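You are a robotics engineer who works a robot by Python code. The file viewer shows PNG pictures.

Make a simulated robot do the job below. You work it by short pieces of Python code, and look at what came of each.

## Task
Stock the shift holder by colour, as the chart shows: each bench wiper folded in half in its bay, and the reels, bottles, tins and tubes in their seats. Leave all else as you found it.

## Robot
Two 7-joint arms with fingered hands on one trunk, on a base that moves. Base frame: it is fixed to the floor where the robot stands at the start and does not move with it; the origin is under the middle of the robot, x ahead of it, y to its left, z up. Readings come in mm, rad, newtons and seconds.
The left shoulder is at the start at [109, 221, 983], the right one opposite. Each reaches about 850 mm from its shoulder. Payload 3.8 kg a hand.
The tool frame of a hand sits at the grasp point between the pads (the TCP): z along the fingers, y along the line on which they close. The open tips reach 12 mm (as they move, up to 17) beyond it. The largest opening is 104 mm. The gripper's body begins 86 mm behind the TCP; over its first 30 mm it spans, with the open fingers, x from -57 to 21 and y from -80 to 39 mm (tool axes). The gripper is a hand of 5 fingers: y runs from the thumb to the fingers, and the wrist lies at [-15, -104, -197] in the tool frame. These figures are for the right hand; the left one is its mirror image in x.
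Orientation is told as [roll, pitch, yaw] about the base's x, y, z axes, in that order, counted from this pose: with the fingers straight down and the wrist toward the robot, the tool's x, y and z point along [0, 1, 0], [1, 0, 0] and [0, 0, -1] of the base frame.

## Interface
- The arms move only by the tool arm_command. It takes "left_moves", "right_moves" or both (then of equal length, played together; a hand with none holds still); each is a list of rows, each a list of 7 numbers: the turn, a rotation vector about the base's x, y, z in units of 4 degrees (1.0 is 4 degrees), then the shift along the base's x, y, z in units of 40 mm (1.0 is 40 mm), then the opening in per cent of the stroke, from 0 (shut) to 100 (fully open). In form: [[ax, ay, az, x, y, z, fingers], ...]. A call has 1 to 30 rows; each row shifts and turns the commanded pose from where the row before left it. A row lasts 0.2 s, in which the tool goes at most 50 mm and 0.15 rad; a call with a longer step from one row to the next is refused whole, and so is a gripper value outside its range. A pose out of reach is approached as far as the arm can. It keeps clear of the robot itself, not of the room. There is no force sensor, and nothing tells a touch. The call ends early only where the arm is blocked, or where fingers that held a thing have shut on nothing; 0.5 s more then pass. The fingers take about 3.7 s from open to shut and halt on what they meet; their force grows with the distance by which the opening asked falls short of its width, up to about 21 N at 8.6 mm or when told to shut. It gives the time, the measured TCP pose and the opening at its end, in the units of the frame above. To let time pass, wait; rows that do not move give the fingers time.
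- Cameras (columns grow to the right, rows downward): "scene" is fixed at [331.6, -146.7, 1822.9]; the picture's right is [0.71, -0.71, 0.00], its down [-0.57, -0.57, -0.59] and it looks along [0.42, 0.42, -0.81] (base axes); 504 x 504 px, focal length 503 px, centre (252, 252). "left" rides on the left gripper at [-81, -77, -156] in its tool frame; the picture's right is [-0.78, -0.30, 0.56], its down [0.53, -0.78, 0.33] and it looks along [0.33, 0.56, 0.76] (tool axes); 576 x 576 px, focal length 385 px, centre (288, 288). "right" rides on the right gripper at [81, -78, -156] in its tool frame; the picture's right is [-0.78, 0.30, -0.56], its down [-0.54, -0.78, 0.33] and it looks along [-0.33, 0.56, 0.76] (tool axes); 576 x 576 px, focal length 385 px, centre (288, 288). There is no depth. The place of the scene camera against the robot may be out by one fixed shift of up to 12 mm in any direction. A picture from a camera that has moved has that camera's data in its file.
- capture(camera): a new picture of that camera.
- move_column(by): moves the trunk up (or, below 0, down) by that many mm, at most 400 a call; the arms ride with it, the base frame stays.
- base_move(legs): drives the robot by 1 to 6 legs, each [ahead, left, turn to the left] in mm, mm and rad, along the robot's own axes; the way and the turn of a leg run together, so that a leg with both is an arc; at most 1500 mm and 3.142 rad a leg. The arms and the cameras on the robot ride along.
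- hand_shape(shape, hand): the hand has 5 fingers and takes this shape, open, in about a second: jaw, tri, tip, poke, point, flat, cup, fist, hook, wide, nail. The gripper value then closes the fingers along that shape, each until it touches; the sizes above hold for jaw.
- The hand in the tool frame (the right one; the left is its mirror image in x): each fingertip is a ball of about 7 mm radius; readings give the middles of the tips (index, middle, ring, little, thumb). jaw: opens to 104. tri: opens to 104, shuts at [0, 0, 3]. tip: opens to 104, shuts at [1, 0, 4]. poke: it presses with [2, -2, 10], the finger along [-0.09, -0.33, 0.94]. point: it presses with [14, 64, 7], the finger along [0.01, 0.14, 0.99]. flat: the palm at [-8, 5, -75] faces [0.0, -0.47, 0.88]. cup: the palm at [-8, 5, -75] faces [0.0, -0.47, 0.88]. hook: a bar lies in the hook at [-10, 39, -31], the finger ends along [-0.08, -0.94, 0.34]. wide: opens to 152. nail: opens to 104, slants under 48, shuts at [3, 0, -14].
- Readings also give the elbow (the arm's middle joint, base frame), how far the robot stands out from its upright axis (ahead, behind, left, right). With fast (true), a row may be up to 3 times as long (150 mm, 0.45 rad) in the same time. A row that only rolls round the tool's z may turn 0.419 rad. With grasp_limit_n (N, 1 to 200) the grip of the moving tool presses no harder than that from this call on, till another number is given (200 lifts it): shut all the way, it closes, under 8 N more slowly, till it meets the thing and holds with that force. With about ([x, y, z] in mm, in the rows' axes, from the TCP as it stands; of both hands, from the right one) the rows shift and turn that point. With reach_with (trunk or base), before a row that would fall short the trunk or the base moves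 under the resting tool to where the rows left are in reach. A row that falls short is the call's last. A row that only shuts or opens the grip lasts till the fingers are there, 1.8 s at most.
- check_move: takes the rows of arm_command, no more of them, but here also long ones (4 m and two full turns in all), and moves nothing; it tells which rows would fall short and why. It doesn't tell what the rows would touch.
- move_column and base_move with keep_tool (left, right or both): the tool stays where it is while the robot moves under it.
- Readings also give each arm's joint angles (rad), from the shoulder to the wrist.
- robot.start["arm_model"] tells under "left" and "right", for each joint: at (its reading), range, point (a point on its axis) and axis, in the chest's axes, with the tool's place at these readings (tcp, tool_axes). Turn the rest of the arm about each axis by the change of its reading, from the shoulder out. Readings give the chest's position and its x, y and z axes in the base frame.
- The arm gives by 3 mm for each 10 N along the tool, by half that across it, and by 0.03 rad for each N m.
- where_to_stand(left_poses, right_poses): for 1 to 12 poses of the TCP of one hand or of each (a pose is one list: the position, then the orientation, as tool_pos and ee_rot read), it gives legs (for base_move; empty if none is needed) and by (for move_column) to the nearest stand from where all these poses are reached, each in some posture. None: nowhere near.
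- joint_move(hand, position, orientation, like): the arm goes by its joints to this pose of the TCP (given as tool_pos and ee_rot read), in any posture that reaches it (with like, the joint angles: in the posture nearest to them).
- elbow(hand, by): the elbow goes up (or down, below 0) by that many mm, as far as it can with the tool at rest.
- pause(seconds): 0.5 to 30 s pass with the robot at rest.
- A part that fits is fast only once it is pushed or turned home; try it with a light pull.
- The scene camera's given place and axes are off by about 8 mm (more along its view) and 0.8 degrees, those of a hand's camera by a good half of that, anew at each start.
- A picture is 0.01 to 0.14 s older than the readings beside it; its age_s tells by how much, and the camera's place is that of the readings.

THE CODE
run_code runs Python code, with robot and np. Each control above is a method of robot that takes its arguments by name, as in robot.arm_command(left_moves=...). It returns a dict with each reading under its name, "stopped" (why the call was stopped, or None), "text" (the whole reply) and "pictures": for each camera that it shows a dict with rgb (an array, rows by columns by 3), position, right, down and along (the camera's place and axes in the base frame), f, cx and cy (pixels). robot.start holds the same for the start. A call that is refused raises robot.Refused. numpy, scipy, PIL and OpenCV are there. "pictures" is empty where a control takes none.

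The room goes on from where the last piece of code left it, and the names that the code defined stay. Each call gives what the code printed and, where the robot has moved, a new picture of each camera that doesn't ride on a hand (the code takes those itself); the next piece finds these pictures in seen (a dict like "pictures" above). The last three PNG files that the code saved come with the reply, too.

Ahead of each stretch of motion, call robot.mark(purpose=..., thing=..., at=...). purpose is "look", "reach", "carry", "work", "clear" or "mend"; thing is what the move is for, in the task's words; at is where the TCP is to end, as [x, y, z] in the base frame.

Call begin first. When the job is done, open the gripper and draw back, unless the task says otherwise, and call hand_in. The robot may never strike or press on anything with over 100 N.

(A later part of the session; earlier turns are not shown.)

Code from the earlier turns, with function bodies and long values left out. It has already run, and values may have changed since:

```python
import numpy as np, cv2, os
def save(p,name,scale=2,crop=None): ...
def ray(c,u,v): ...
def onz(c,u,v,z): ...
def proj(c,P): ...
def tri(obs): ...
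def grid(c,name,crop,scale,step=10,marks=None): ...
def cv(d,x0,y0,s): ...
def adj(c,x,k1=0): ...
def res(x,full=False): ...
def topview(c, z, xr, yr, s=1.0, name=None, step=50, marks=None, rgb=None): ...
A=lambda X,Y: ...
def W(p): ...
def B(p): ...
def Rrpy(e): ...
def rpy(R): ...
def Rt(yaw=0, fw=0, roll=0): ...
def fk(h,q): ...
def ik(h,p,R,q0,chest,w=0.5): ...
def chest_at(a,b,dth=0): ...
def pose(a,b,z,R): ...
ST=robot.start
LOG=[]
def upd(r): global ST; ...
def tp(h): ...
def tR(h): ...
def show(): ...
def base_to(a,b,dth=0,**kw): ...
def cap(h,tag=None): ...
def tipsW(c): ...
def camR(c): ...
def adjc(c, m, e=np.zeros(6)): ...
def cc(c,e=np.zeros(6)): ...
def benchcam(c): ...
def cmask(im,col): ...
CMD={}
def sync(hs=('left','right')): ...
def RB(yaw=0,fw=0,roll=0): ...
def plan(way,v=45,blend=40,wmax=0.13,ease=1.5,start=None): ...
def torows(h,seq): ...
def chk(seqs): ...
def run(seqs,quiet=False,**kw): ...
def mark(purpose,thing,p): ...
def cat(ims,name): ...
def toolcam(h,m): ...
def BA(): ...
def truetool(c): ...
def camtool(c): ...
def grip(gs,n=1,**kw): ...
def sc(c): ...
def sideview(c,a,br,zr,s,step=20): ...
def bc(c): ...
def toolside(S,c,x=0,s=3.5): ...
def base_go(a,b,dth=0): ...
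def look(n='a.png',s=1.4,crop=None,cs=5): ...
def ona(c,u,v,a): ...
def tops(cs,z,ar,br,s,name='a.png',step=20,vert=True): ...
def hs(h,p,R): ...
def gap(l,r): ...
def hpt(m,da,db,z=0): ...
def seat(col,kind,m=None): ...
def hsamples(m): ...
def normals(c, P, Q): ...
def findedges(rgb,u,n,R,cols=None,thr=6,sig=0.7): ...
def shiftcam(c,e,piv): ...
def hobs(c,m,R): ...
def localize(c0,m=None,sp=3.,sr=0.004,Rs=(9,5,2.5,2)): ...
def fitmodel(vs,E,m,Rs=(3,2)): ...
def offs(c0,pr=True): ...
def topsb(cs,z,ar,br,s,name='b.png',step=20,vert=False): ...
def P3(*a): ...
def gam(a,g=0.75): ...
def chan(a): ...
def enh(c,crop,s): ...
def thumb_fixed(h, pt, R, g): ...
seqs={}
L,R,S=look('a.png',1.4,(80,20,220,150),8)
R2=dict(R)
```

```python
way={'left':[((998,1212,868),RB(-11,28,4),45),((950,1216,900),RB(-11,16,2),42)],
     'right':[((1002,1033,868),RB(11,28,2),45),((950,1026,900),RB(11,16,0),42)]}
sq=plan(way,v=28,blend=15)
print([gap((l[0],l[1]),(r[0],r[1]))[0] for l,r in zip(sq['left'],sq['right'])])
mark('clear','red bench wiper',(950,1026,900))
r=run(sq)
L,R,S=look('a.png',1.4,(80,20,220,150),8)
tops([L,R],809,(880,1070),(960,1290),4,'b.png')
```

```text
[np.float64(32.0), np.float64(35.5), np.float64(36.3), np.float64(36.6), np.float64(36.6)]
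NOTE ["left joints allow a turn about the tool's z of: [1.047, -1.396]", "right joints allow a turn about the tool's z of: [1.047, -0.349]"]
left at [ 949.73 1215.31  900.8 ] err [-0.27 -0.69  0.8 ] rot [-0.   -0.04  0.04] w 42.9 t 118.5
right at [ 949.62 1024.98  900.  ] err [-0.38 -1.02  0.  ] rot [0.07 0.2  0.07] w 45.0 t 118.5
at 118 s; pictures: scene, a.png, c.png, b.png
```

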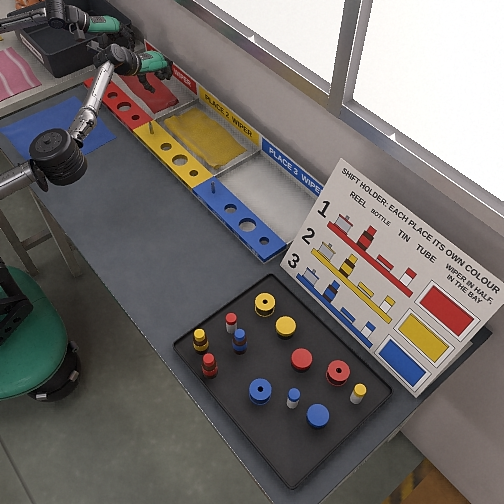

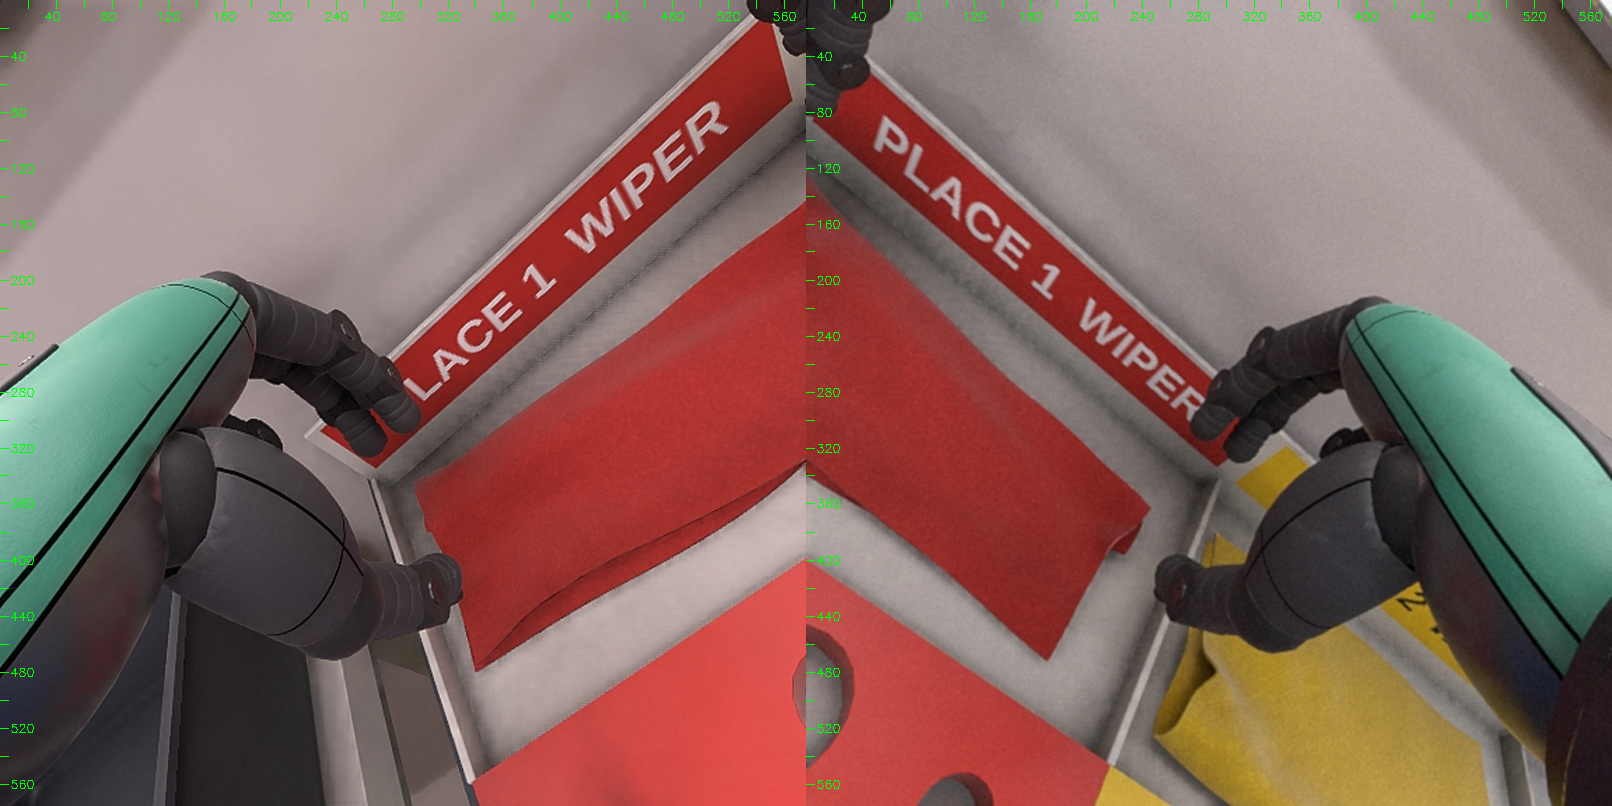

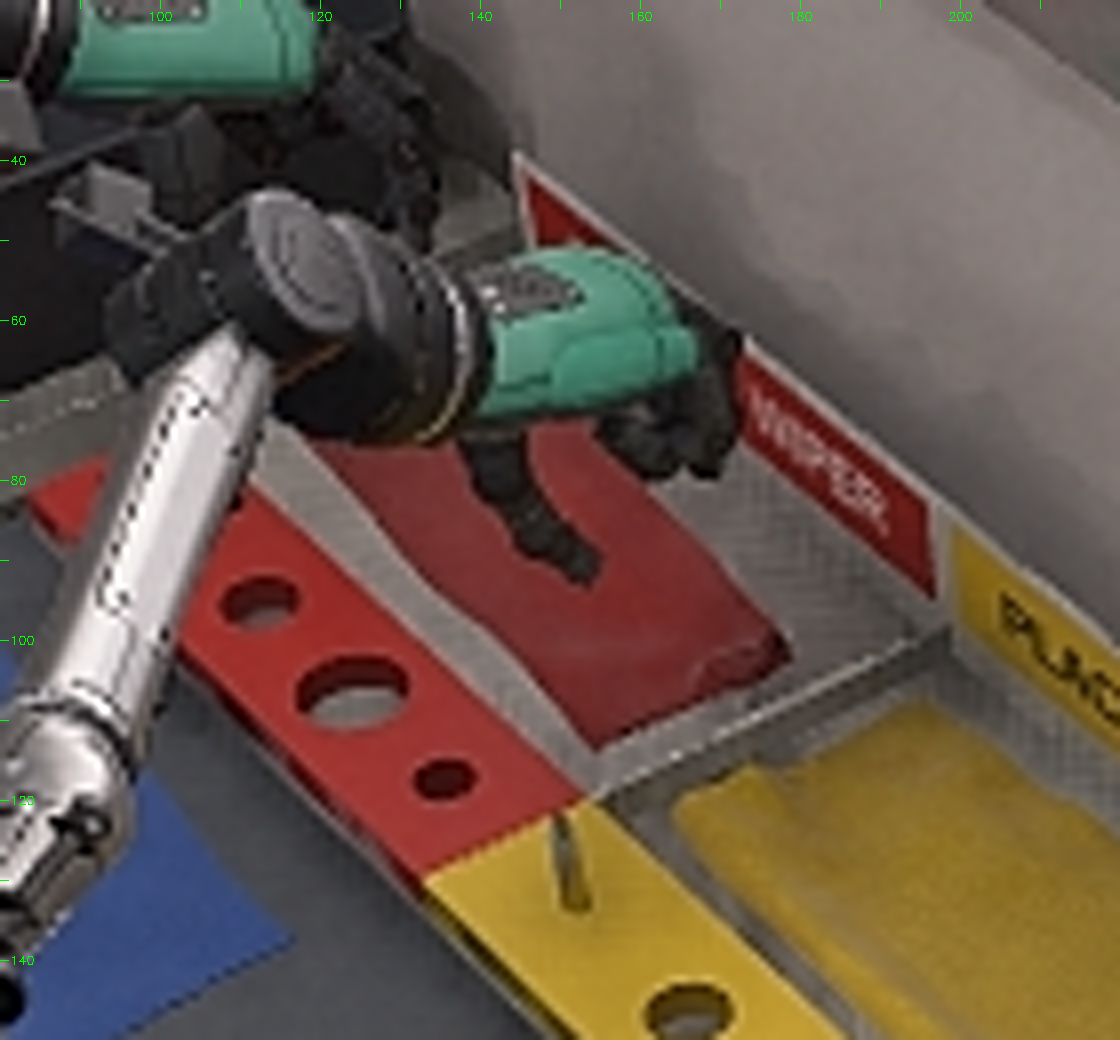

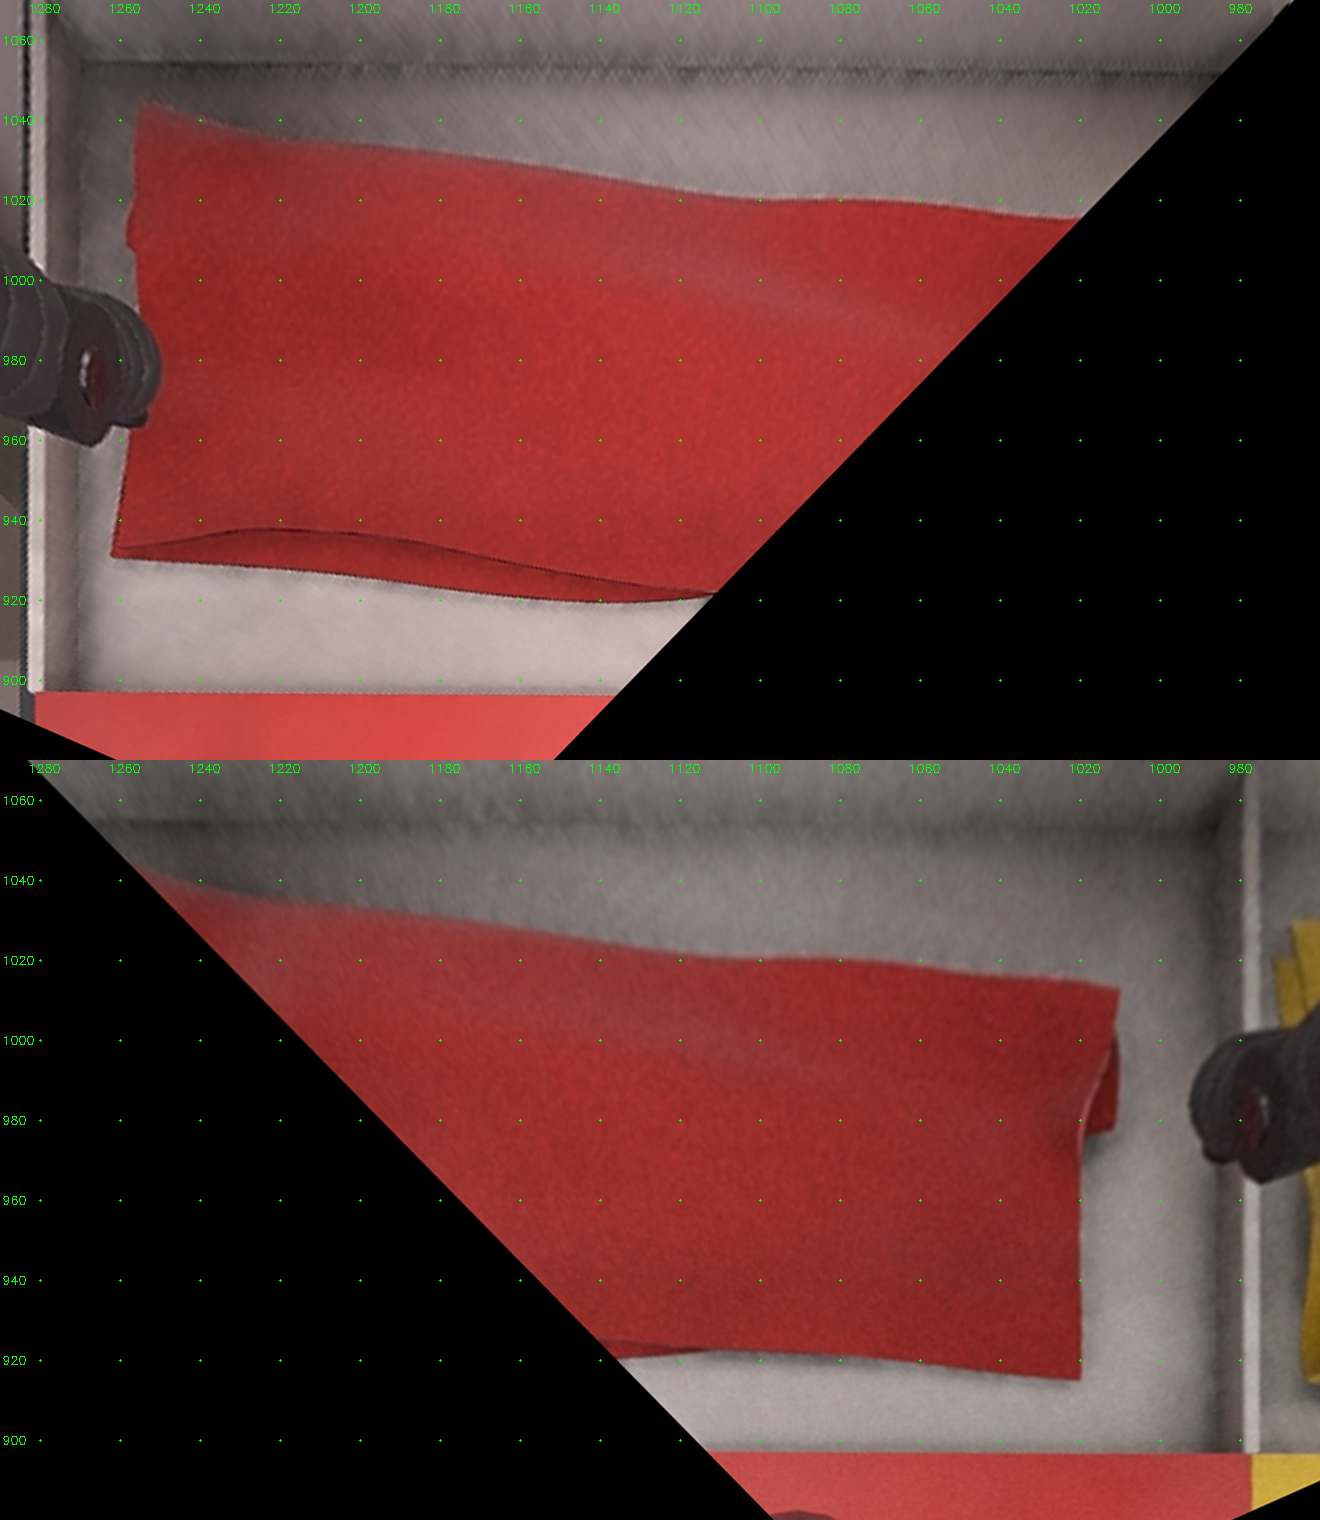

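```python
def capn(h,n=6):
    cs=[cap(h) for _ in range(n)]; c=dict(cs[0]); c['rgb']=np.clip(np.mean([x['rgb'].astype(float) for x in cs],axis=0)+.5,0,255).astype('u1'); return c
S=capn('scene',8); R=capn('right',6); L=capn('left',6)
def G(c,g=0.7): d=dict(c); d['rgb']=gam(c['rgb'],g); return d
grid(G(S),'c.png',(140,85,190,125),22,5)
grid(G(R),'b.png',(120,320,280,490),7,10)
grid(G(L),'a.png',(270,310,430,490),7,10)
```

```text
at 118 s; pictures: c.png, b.png, a.png
```

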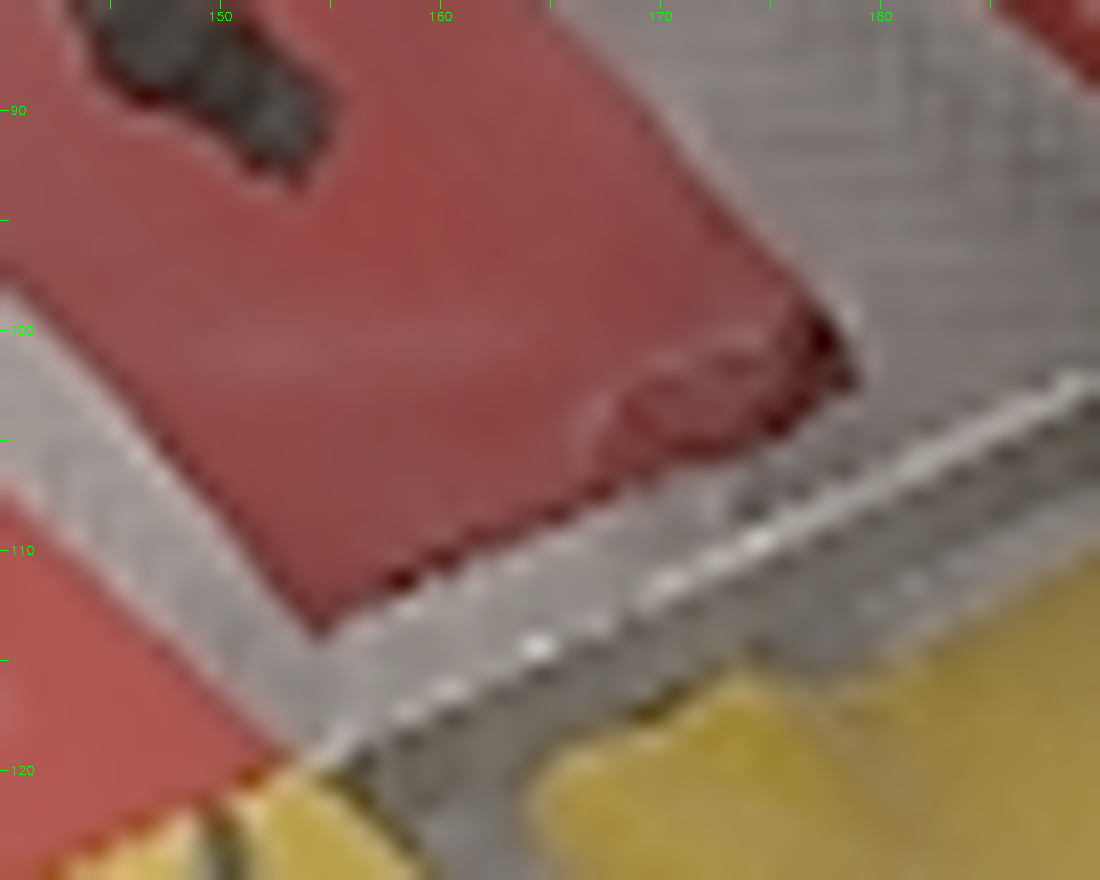

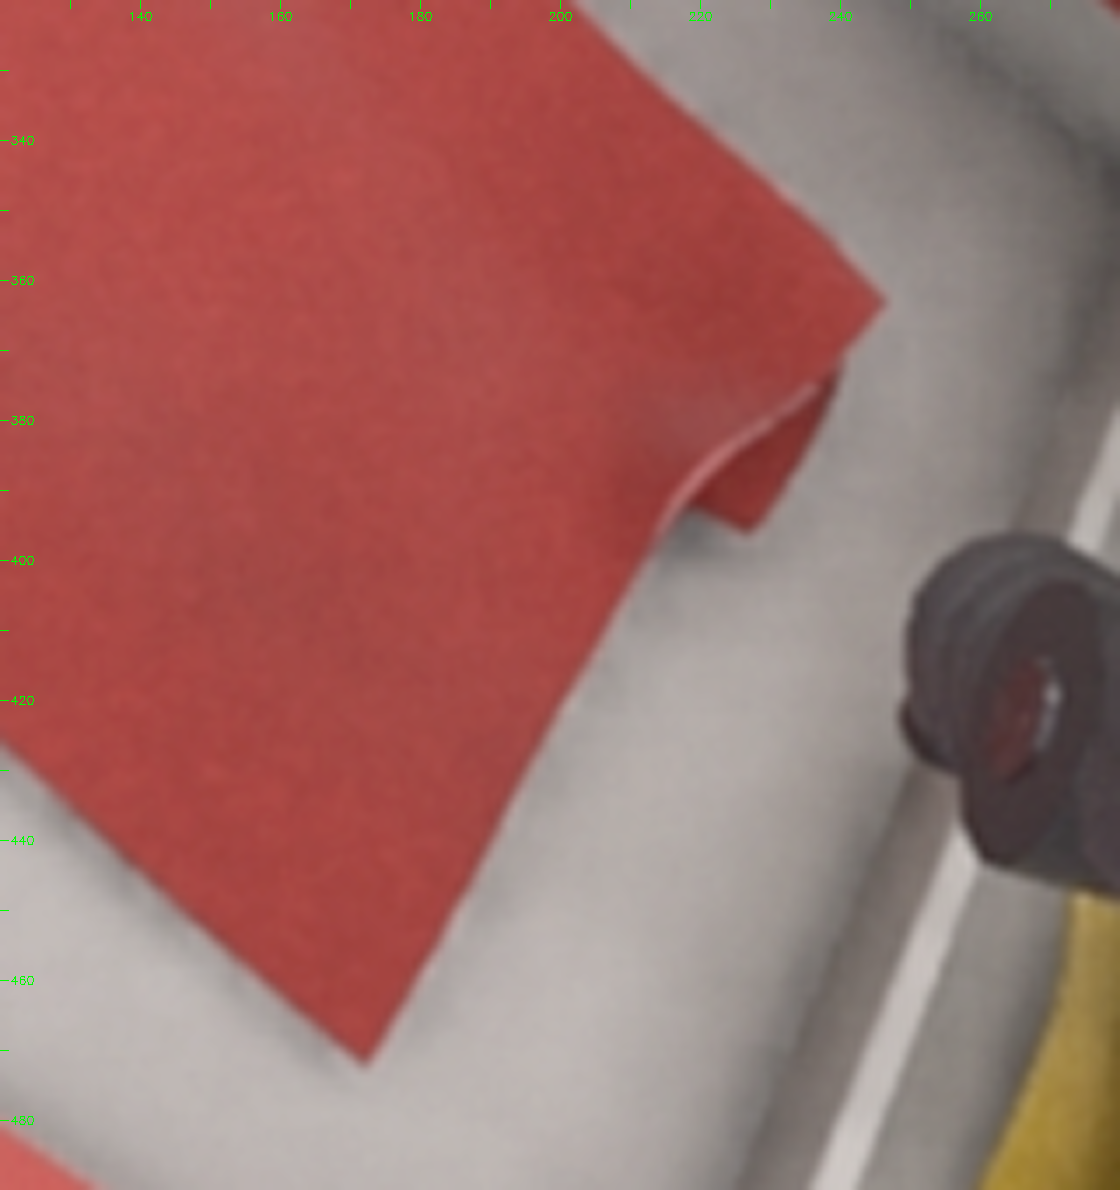

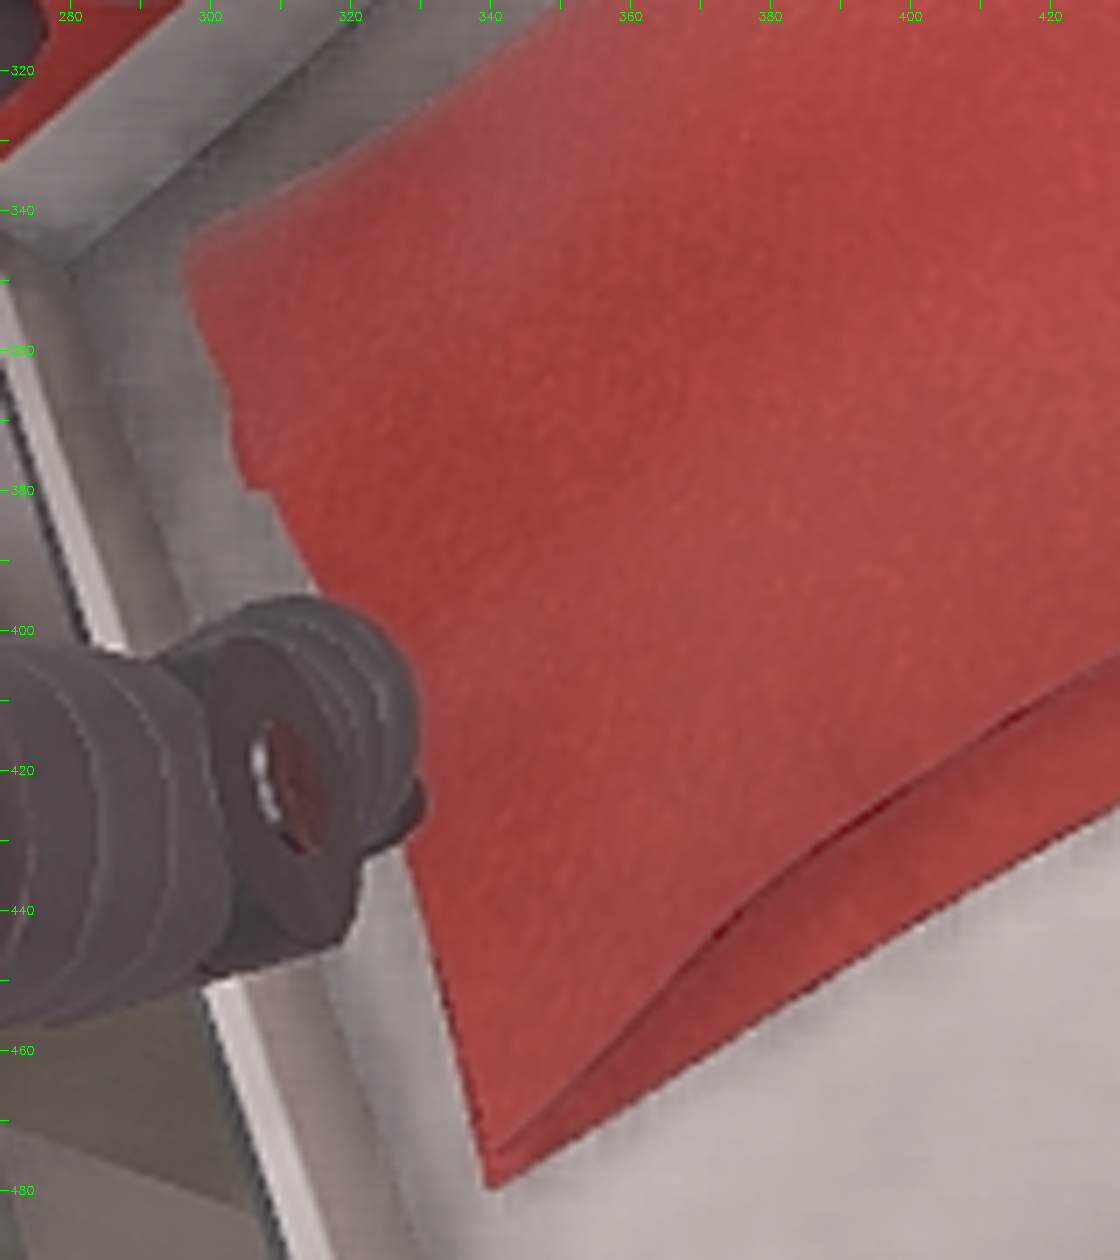

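```python
print(len(LOG), type(LOG[0]), list(LOG[0].keys()) if isinstance(LOG[0],dict) else LOG[0])
for r in LOG:
    try:
        o=[]
        for h in('left','right'):
            p=B(r[h+'_tool_pos']); 
            o.append('%s %s rpy%s w%.1f tz%s'%(h[0],np.round(p,1),np.round(np.degrees(r[h+'_ee_rot'])),r[h+'_width'],np.round(np.array(r[h+'_fingertips'])[[0,1,4],2],1)))
        print(r['time'],' | '.join(o))
    except Exception as e: print('x',e); break
```

```text
44 <class 'dict'> ['stopped', 'time', 'left_tool_pos', 'left_ee_rot', 'left_width', 'left_shape', 'left_fingertips', 'left_joint angles', 'left_elbow', 'right_tool_pos', 'right_ee_rot', 'right_width', 'right_shape', 'right_fingertips', 'right_joint angles', 'right_elbow', 'trunk travel left (down, up)', 'robot x, y, heading', 'stands out', 'chest position', 'chest axes']
3.6 l [670.5 845.3 998.6] rpy[ 0.  0. -6.] w103.7 tz[3.5 3.3 2.7] | r [ 643.3  443.3 1041.4] rpy[ 0.  0. -6.] w103.7 tz[3.5 3.6 2. ]
4.5 l [670.4 844.9 999. ] rpy[ 0.  0. -6.] w102.0 tz[2.7 3.7 2.7] | r [ 643.1  442.7 1041.5] rpy[ 0.  0. -6.] w103.7 tz[3.5 3.6 2. ]
5.4 l [670.4 844.9 999. ] rpy[ 0.  0. -6.] w102.0 tz[2.7 3.7 2.3] | r [ 643.   442.7 1041.6] rpy[ 0.  0. -6.] w102.2 tz[3.6 4.3 2. ]
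7.7 l [653.2 644.  835.5] rpy[  0.   0. -14.] w46.4 tz[3.9 4.  2.9] | r [641.6 427.8 834.9] rpy[ 0.  0. -4.] w49.2 tz[3.7 3.7 3.3]
9.4 l [652.  640.3 813.1] rpy[  0.  -0. -14.] w47.7 tz[3.6 3.8 3.8] | r [639.1 431.6 812.1] rpy[ 0.  0. -4.] w48.3 tz[3.7 3.2 3. ]
12.2 l [651.9 640.6 813. ] rpy[  0.  -0. -14.] w1.9 tz[3.7 3.9 2.7] | r [638.2 431.7 811.4] rpy[ 0.  0. -4.] w2.7 tz[ 3.  -1.7 -0.6]
14.0 l [652.2 640.7 824.6] rpy[  0.   0. -14.] w0.0 tz[2.5 3.4 4.4] | r [638.2 431.4 812.2] rpy[ 0.  0. -4.] w0.0 tz[ 3.5 -1.   0.2]
16.5 l [652.6 641.  844.9] rpy[  0.   0. -14.] w0.0 tz[3.2 3.8 1.2] | r [639.2 431.4 834.8] rpy[-0.  0. -4.] w0.0 tz[ 4.1 -1.   0.2]
19.6 l [652.1 636.5 812.6] rpy[  0.  -0. -14.] w56.4 tz[3.7 3.8 2.9] | r [638.7 431.3 834.8] rpy[-0.  0. -4.] w0.0 tz[ 4.1 -1.   0.2]
22.3 l [653.  636.7 811.7] rpy[  0.  -0. -14.] w17.7 tz[ 3.2 -1.4 -3.9] | r [639.1 431.3 834.9] rpy[-0.  0. -4.] w0.0 tz[ 4.1 -1.   0.2]
24.5 l [654.4 637.6 938.8] rpy[ -0.  -2. -11.] w0.0 tz[ 4.2  2.7 -0.3] | r [652.9 430.4 939.1] rpy[-0. -2. -1.] w0.0 tz[ 4.1 -1.   0.2]
29.2 l [658.9 583.9 812.8] rpy[ -0.  -0. -13.] w54.1 tz[4.3 4.2 2.6] | r [652.9 430.7 939.8] rpy[-0. -2. -1.] w0.0 tz[ 4.1 -1.   0.2]
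33.0 l [658.6 583.8 812.5] rpy[ -0.  -0. -13.] w1.3 tz[2.7 2.6 1.8] | r [652.7 430.7 939.4] rpy[-0. -2. -1.] w0.0 tz[ 4.9 -1.   1.2]
36.5 l [653.6 617.4 935.5] rpy[ -0.  -0. -16.] w0.0 tz[4.  3.  3.2] | r [653.  430.5 960.3] rpy[0. 0. 4.] w0.0 tz[ 4.9 -1.   1.2]
39.6 l [654.5 907.5 935.2] rpy[ -0.  -0. -16.] w0.0 tz[4.  3.  3.2] | r [652.8 721.  960.3] rpy[0. 0. 4.] w0.0 tz[ 4.9 -1.   1.2]
44.6 l [1035.6  924.8  914.2] rpy[  0. -24. -16.] w0.0 tz[4.  3.  3.2] | r [1035.6  739.   938.5] rpy[  0. -24.   4.] w0.0 tz[ 4.9 -1.   1.2]
48.2 l [975.2 921.8 869.3] rpy[  0. -22. -16.] w0.0 tz[4.  3.  3.2] | r [961.5 735.3 879.8] rpy[  0. -22.   4.] w0.0 tz[ 4.9 -1.   1.2]
50.1 l [953.3 921.  836.9] rpy[  0. -18. -16.] w0.0 tz[4.  3.  3.2] | r [924.3 733.  838.3] rpy[  0. -18.   4.] w0.0 tz[ 4.9 -1.   1.2]
52.6 l [1029.1  921.   901.2] rpy[ 27. -24. -12.] w0.0 tz[3.9 3.  3.2] | r [1029.6  734.8  937.8] rpy[  8. -24.   4.] w0.0 tz[ 4.9 -1.   1.2]
56.6 l [963.4 921.  834.8] rpy[ 27. -20. -12.] w0.0 tz[3.9 3.  3.2] | r [924.  732.5 836.2] rpy[  8. -18.   4.] w0.0 tz[ 4.9 -1.   1.2]
60.2 l [879.3 933.8 935.5] rpy[  0.  -8. -11.] w63.8 tz[4.4 3.6 2.7] | r [879.7 726.7 935.1] rpy[ 0. -8. -1.] w64.0 tz[3.9 4.4 2.8]
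62.7 l [645.  928.3 829.1] rpy[ 0.  0. -9.] w64.0 tz[4.4 3.6 2.7] | r [651.1 728.4 828.8] rpy[ 0. -0.  1.] w64.2 tz[3.9 4.4 2.8]
63.9 l [645.9 926.9 812.5] rpy[ 0. -0. -9.] w64.0 tz[4.4 3.6 2.7] | r [652.4 731.8 811.8] rpy[ 0. -0.  1.] w64.2 tz[3.9 4.4 2.8]
65.4 l [645.8 927.  810.4] rpy[ 0.  0. -9.] w20.7 tz[ 0.9  1.3 -1. ] | r [652.1 732.  810.2] rpy[ 0. -0.  1.] w17.3 tz[ 1.9  2.2 -0.9]
68.1 l [642.4 926.6 818.8] rpy[ 0.  0. -9.] w50.5 tz[3.9 4.2 3.3] | r [664.3 732.8 818. ] rpy[ 0. -0.  1.] w57.6 tz[3.8 4.  3.2]
70.1 l [654.  927.4 812.9] rpy[ 0.  0. -9.] w28.1 tz[4.1 3.4 3.3] | r [677.3 734.2 812.6] rpy[ 0. -0.  1.] w29.3 tz[3.7 4.2 3.4]
72.1 l [646.4 927.1 850.3] rpy[ 0.  0. -9.] w28.1 tz[3.7 3.4 3.3] | r [680.8 734.2 812.9] rpy[ 0. -0.  1.] w11.6 tz[ 2.4  1.9 -0.7]
73.0 l [646.5 927.  850.2] rpy[ 0.  0. -9.] w28.1 tz[3.7 3.4 3.3] | r [680.8 734.1 812.9] rpy[ 0. -0.  1.] w6.5 tz[2.9 3.4 0. ]
76.3 l [624.9 916.5 869.3] rpy[-14.   0.  -1.] w54.9 tz[4.9 3.7 3.1] | r [651.9 729.6 910.5] rpy[ 0. -0.  1.] w5.9 tz[3.1 2.8 0. ]
78.1 l [638.8 893.5 814.9] rpy[-12.   0.  -9.] w55.1 tz[4.9 3.8 3.1] | r [651.7 729.6 910.5] rpy[ 0. -0.  1.] w5.9 tz[3.1 2.8 0. ]
79.9 l [638.2 893.5 813. ] rpy[-12.  -1.  -9.] w18.8 tz[ 1.8  1.3 -2.2] | r [652.  729.6 910.6] rpy[ 0. -0.  1.] w5.9 tz[3.1 2.8 0. ]
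86.0 l [638.3 894.  814.6] rpy[-12.  -1.  -9.] w27.9 tz[3.5 4.1 2.7] | r [652.  729.7 910.5] rpy[ 0. -0.  1.] w5.9 tz[3.1 2.8 0. ]
88.8 l [647.9 896.4 905.9] rpy[  6.   0. -10.] w29.1 tz[3.5 3.  2.7] | r [668.3 722.8 822.6] rpy[12. -1. -1.] w5.9 tz[3.1 2.8 0. ]
92.4 l [651.7 896.6 859.2] rpy[-12.  -1.  -9.] w48.1 tz[4.1 3.6 2.4] | r [650.3 723.  912.8] rpy[0. 0. 1.] w5.9 tz[3.1 2.8 0. ]
94.2 l [652.5 881.9 814.7] rpy[-12.  -1.  -9.] w43.7 tz[3.5 3.4 2.9] | r [650.2 723.  912.5] rpy[0. 0. 1.] w5.9 tz[3.1 2.8 0. ]
97.1 l [651.9 881.7 814.8] rpy[-12.  -1.  -9.] w0.0 tz[3.3 2.7 3.5] | r [649.9 723.  912.5] rpy[0. 0. 1.] w5.9 tz[3.1 2.8 0. ]
99.8 l [647.1 897.  907.4] rpy[  6.  -0. -10.] w0.0 tz[4.4 2.7 2.5] | r [655.5 729.  827. ] rpy[12. -1. -1.] w5.7 tz[3.1 3.3 0. ]
102.8 l [664.5 910.7 956.2] rpy[ 12.  -0. -17.] w0.0 tz[4.4 2.7 2.5] | r [665.1 727.5 960.4] rpy[9. 0. 5.] w5.7 tz[3.1 3.3 0. ]
105.9 l [ 661.3 1132.6  955.5] rpy[ 12.   0. -16.] w0.0 tz[4.4 2.7 2.5] | r [663.4 949.3 960.8] rpy[9. 0. 5.] w5.7 tz[3.1 3.3 0. ]
109.4 l [ 895.4 1214.5  945. ] rpy[ 12.  -0. -17.] w0.0 tz[4.4 2.7 2.5] | r [ 875.6 1029.   954.8] rpy[ 9. -0.  5.] w5.7 tz[3.1 3.3 0. ]
112.9 l [ 925.1 1214.1  875.9] rpy[ 12.  -0. -17.] w0.0 tz[4.4 2.7 2.5] | r [ 919.3 1030.5  877.8] rpy[ 9. -0.  5.] w5.7 tz[3.1 3.3 0. ]
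115.0 l [ 975.  1213.3  829.4] rpy[  6. -18. -17.] w0.0 tz[4.4 2.7 2.5] | r [ 979.6 1030.5  827.7] rpy[  2. -18.   5.] w5.5 tz[3.1 3.3 0. ]
117.0 l [1003.9 1210.9  844.4] rpy[  6. -32. -17.] w45.0 tz[3.5 3.2 2.8] | r [1008.6 1033.8  842.8] rpy[  2. -32.   5.] w47.1 tz[4.1 3.6 3. ]
118.5 l [ 949.7 1215.3  900.8] rpy[  2. -16. -17.] w42.9 tz[3.4 3.7 3.6] | r [ 949.6 1025.   900. ] rpy[  0. -16.   5.] w45.0 tz[3.7 3.9 3.2]
at 118 s; pictures: none, as the robot has not moved
```

```python
way={'left':[((962.5,1236,850),RB(-7,0,0),31),((962.5,1236,824),RB(-7,0,0),31)],
     'right':[((944,1047,850),RB(7,0,0),31),((944,1047,823),RB(7,0,0),31)]}
sq=plan(way,v=[30,18],blend=12)
print([gap((l[0],l[1]),(r[0],r[1]))[0] for l,r in zip(sq['left'],sq['right'])])
r=chk(sq)
if 'every row is in reach' in r['text']:
    mark('mend','red bench wiper',(944,1047,823))
    r=run(sq)
    L,R,S=look('a.png',1.4,(80,20,220,150),8)
    for c in (L,R): offs(c)
    print(ST['left_fingertips'],ST['right_fingertips'])
```

```text
[np.float64(33.5), np.float64(25.8), np.float64(18.7), np.float64(15.7), np.float64(15.7), np.float64(15.7)]
6 rows: every row is in reach
left fingertips at the last pose, as now bent (base frame): [[1111.0, 1114.0, 820.0], [1115.0, 1131.0, 820.0], [1084.0, 1155.0, 879.0], [1085.0, 1166.0, 886.0], [1056.0, 1136.0, 821.0]]
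right fingertips at the last pose, as now bent (base frame): [[1076.0, 952.0, 819.0], [1076.0, 934.0, 819.0], [1040.0, 918.0, 878.0], [1040.0, 907.0, 884.0], [1017.0, 942.0, 820.0]]
NOTE ["left joints allow a turn about the tool's z of: [0.349, -0.873]", "right joints allow a turn about the tool's z of: [0.349, -0.175]"]
left at [ 962.75 1235.07  824.4 ] err [ 0.25 -0.93  0.4 ] rot [-0.01 -0.11  0.16] w 30.4 t 120.2
right at [ 944.17 1046.43  822.9 ] err [ 0.17 -0.57 -0.1 ] rot [ 0.27  0.15 -0.14] w 33.2 t 120.2
left true [ 959.92 1238.48  822.94] true-told [-2.83  3.41 -1.46] rot [0.02 0.03 0.32] (16, 0.03)
right true [ 943.58 1040.68  824.31] true-told [-0.59 -5.75  1.41] rot [-1.01 -0.44 -0.28] (96, 0.18)
[[-9.2, 23.1, 4.4], [9.6, 22.9, 4.1], [25.3, -6.8, -54.8], [36.2, -8.0, -62.1], [-0.1, -23.9, 2.3]] [[9.8, 24.0, 4.0], [-8.9, 22.5, 3.7], [-24.7, -7.6, -55.0], [-36.2, -7.4, -62.5], [-0.2, -24.2, 2.9]]
at 120 s; pictures: scene, a.png, c.png
```

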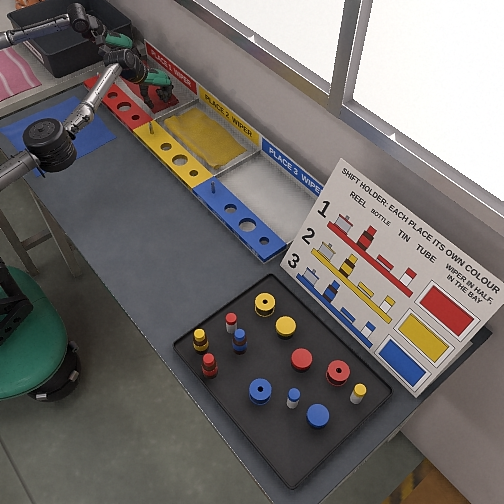

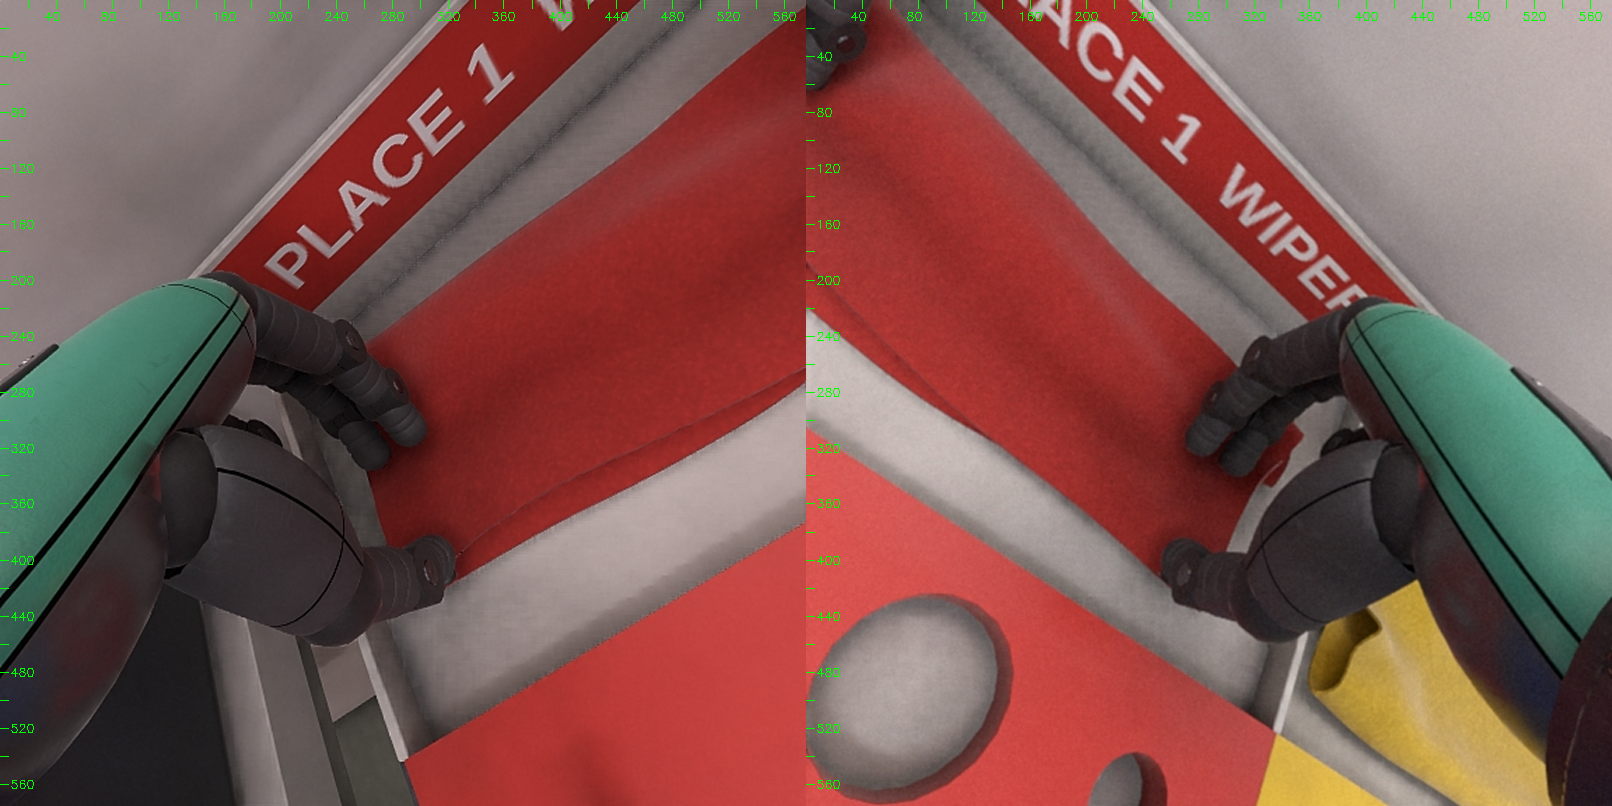

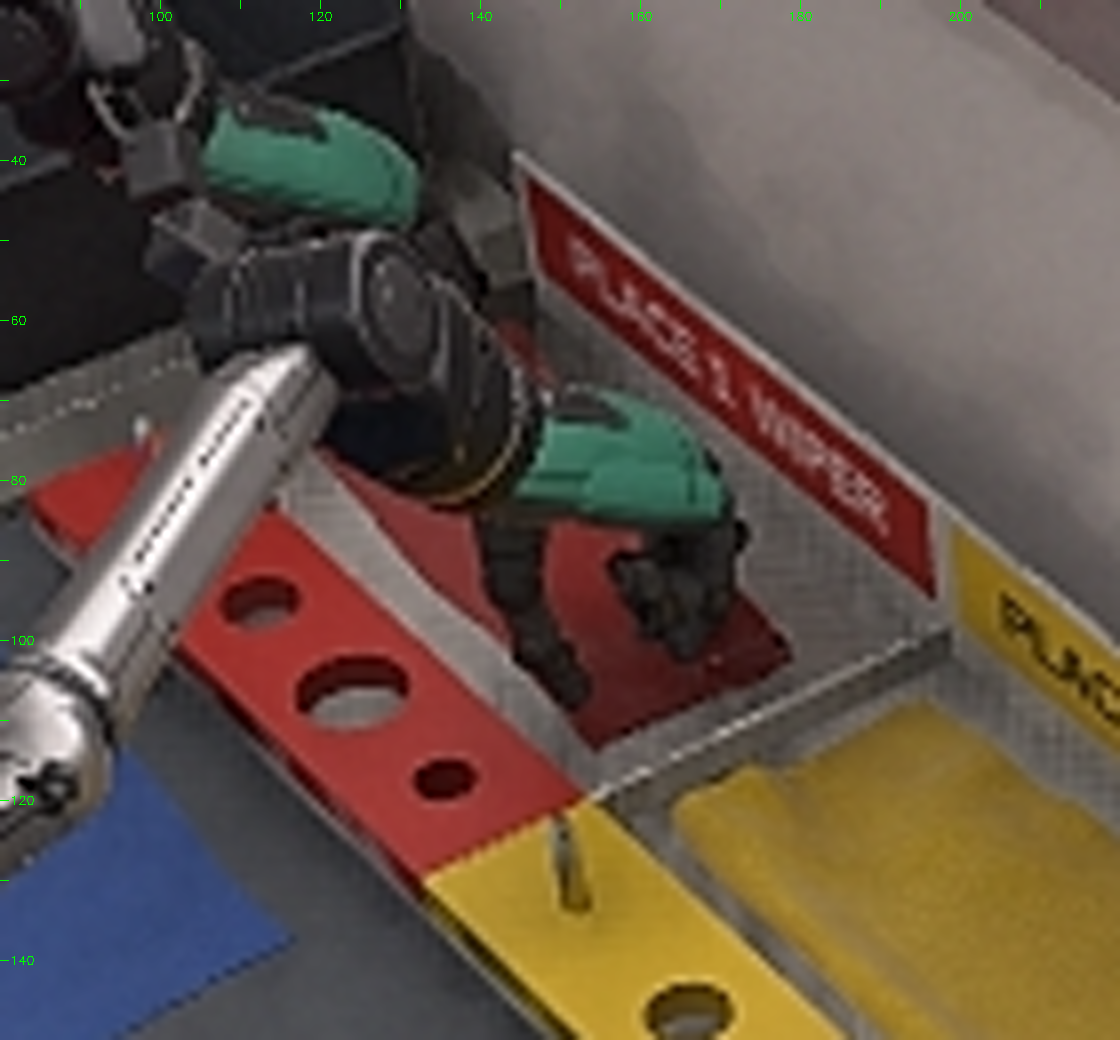

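```python
sq={'left':[(np.array([962.5,1236,819.5]),RB(-7,0,0),31),(np.array([962.5,1236,817.8]),RB(-7,0,0),31)],
    'right':[(np.array([944,1047,819.]),RB(7,0,0),31),(np.array([944,1047,817.3]),RB(7,0,0),31)]}
r=run(sq)
print(ST['left_fingertips'],ST['right_fingertips'])
L=cap('left');R=cap('right')
cat([grid(G(L),'a.png',(220,250,400,450),4,20),grid(G(R),'a.png',(190,250,370,450),4,20)],'a.png')
```

```text
NOTE ["left joints allow a turn about the tool's z of: [0.349, -0.873]", "right joints allow a turn about the tool's z of: [0.349, -0.175]"]
left at [ 962.51 1235.44  821.7 ] err [ 0.01 -0.56  3.9 ] rot [-0.15 -0.27  0.11] w 31.7 t 121.0
right at [ 942.99 1046.21  817.8 ] err [-1.01 -0.79  0.5 ] rot [ 0.36 -0.07 -0.14] w 33.4 t 121.0
[[-9.2, 23.1, 4.4], [8.9, 23.1, 3.0], [25.3, -6.8, -54.8], [36.2, -8.0, -62.1], [-0.1, -23.9, 2.3]] [[9.8, 24.0, 4.0], [-8.9, 23.4, 2.8], [-24.7, -7.6, -55.0], [-36.2, -7.4, -62.5], [-0.2, -24.2, 2.9]]
at 121 s; pictures: scene, a.png
```

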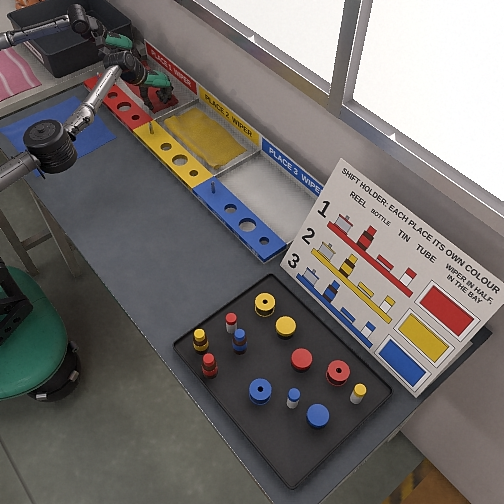

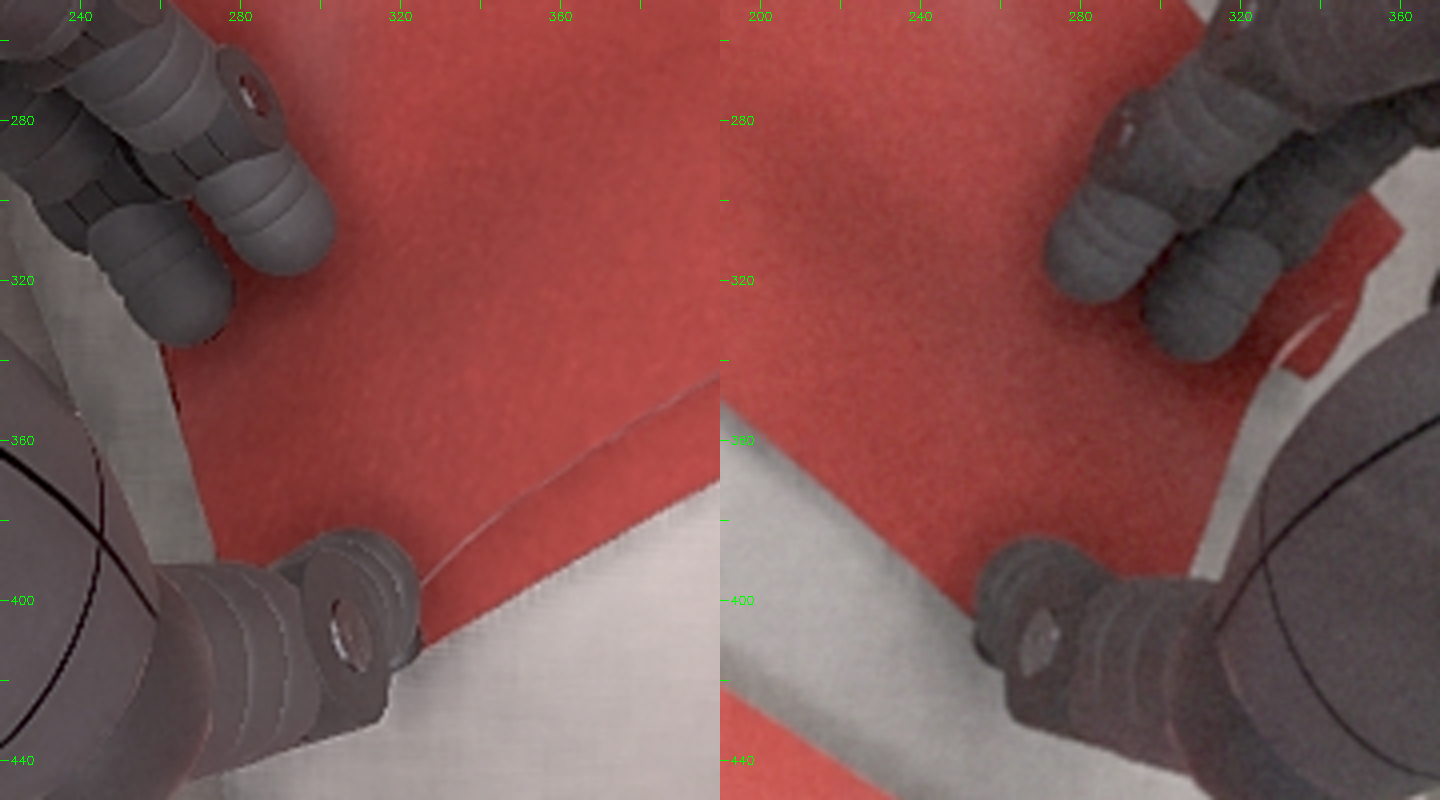

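```python
r=robot.capture(camera='left'); print(r['text'][:1500]); print([k for k in r])
print(LOG[-1]['left_joint angles'],LOG[-2]['left_joint angles'])
for j in robot.start['arm_model']['left']['joints'] if 'joints' in robot.start['arm_model']['left'] else []: print(j.get('range'))
S=capn('scene',4); grid(G(S),'c.png',(0,0,200,150),6)
```

```text
taken
['stopped', 'text', 'taken', 'pictures']
[1.902, 0.394, -1.349, 0.796, 1.222, -1.075, 0.3] [1.909, 0.391, -1.349, 0.792, 1.227, -1.084, 0.298]
at 121 s; pictures: c.png
```

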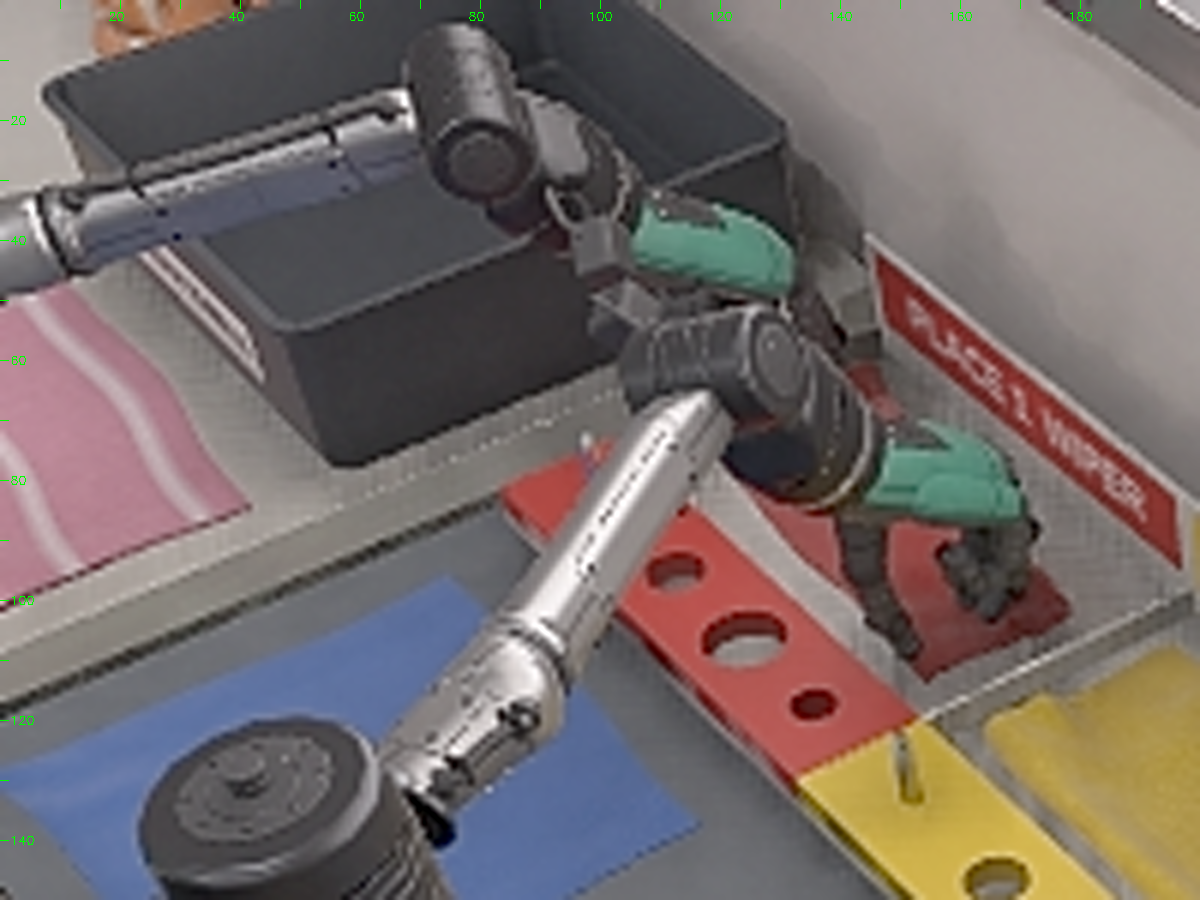

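```python
Rl=RB(-7,5,0);Rr=RB(7,1.5,0)
pl=np.array([962.5,1236,819.0]);pr=np.array([944,1047,816.8])
sq={'left':[(pl,Rl,31)],'right':[(pr,Rr,31)]}
for k in range(1,7):
    sq['left'].append((pl-Rl[:,1]*15*k/6,Rl,0)); sq['right'].append((pr-Rr[:,1]*15*k/6,Rr,0))
for h in sq: sq[h]+= [sq[h][-1]]*3
print(sq['left'][-1][0],sq['right'][-1][0])
mark('mend','red bench wiper',sq['right'][-1][0])
r=run(sq)
print(ST['left_fingertips'],ST['right_fingertips'])
L,R,S=look('a.png',1.4,(80,20,220,150),8)
```

```text
[ 947.67 1237.82  817.69] [ 929.12 1045.17  816.41]
NOTE ["left joints allow a turn about the tool's z of: [0.698, -1.222]", "right joints allow a turn about the tool's z of: [0.698, -0.349]"]
left at [ 946.46 1237.09  821.1 ] err [-1.21 -0.73  3.41] rot [-0.01 -0.1   0.05] w 0.0 t 123.6
right at [ 927.84 1044.93  818.5 ] err [-1.27 -0.24  2.09] rot [ 0.23  0.04 -0.14] w 0.0 t 123.6
[[-6.1, 2.4, 4.4], [9.2, -0.7, 4.3], [25.1, -6.7, -58.1], [35.5, -8.6, -63.5], [-0.3, -4.1, 2.9]] [[7.1, 1.7, 3.4], [-8.3, 2.3, 3.8], [-25.0, -7.3, -60.0], [-36.5, -7.4, -66.4], [-1.0, -12.5, 4.7]]
at 124 s; pictures: scene, a.png, c.png
```

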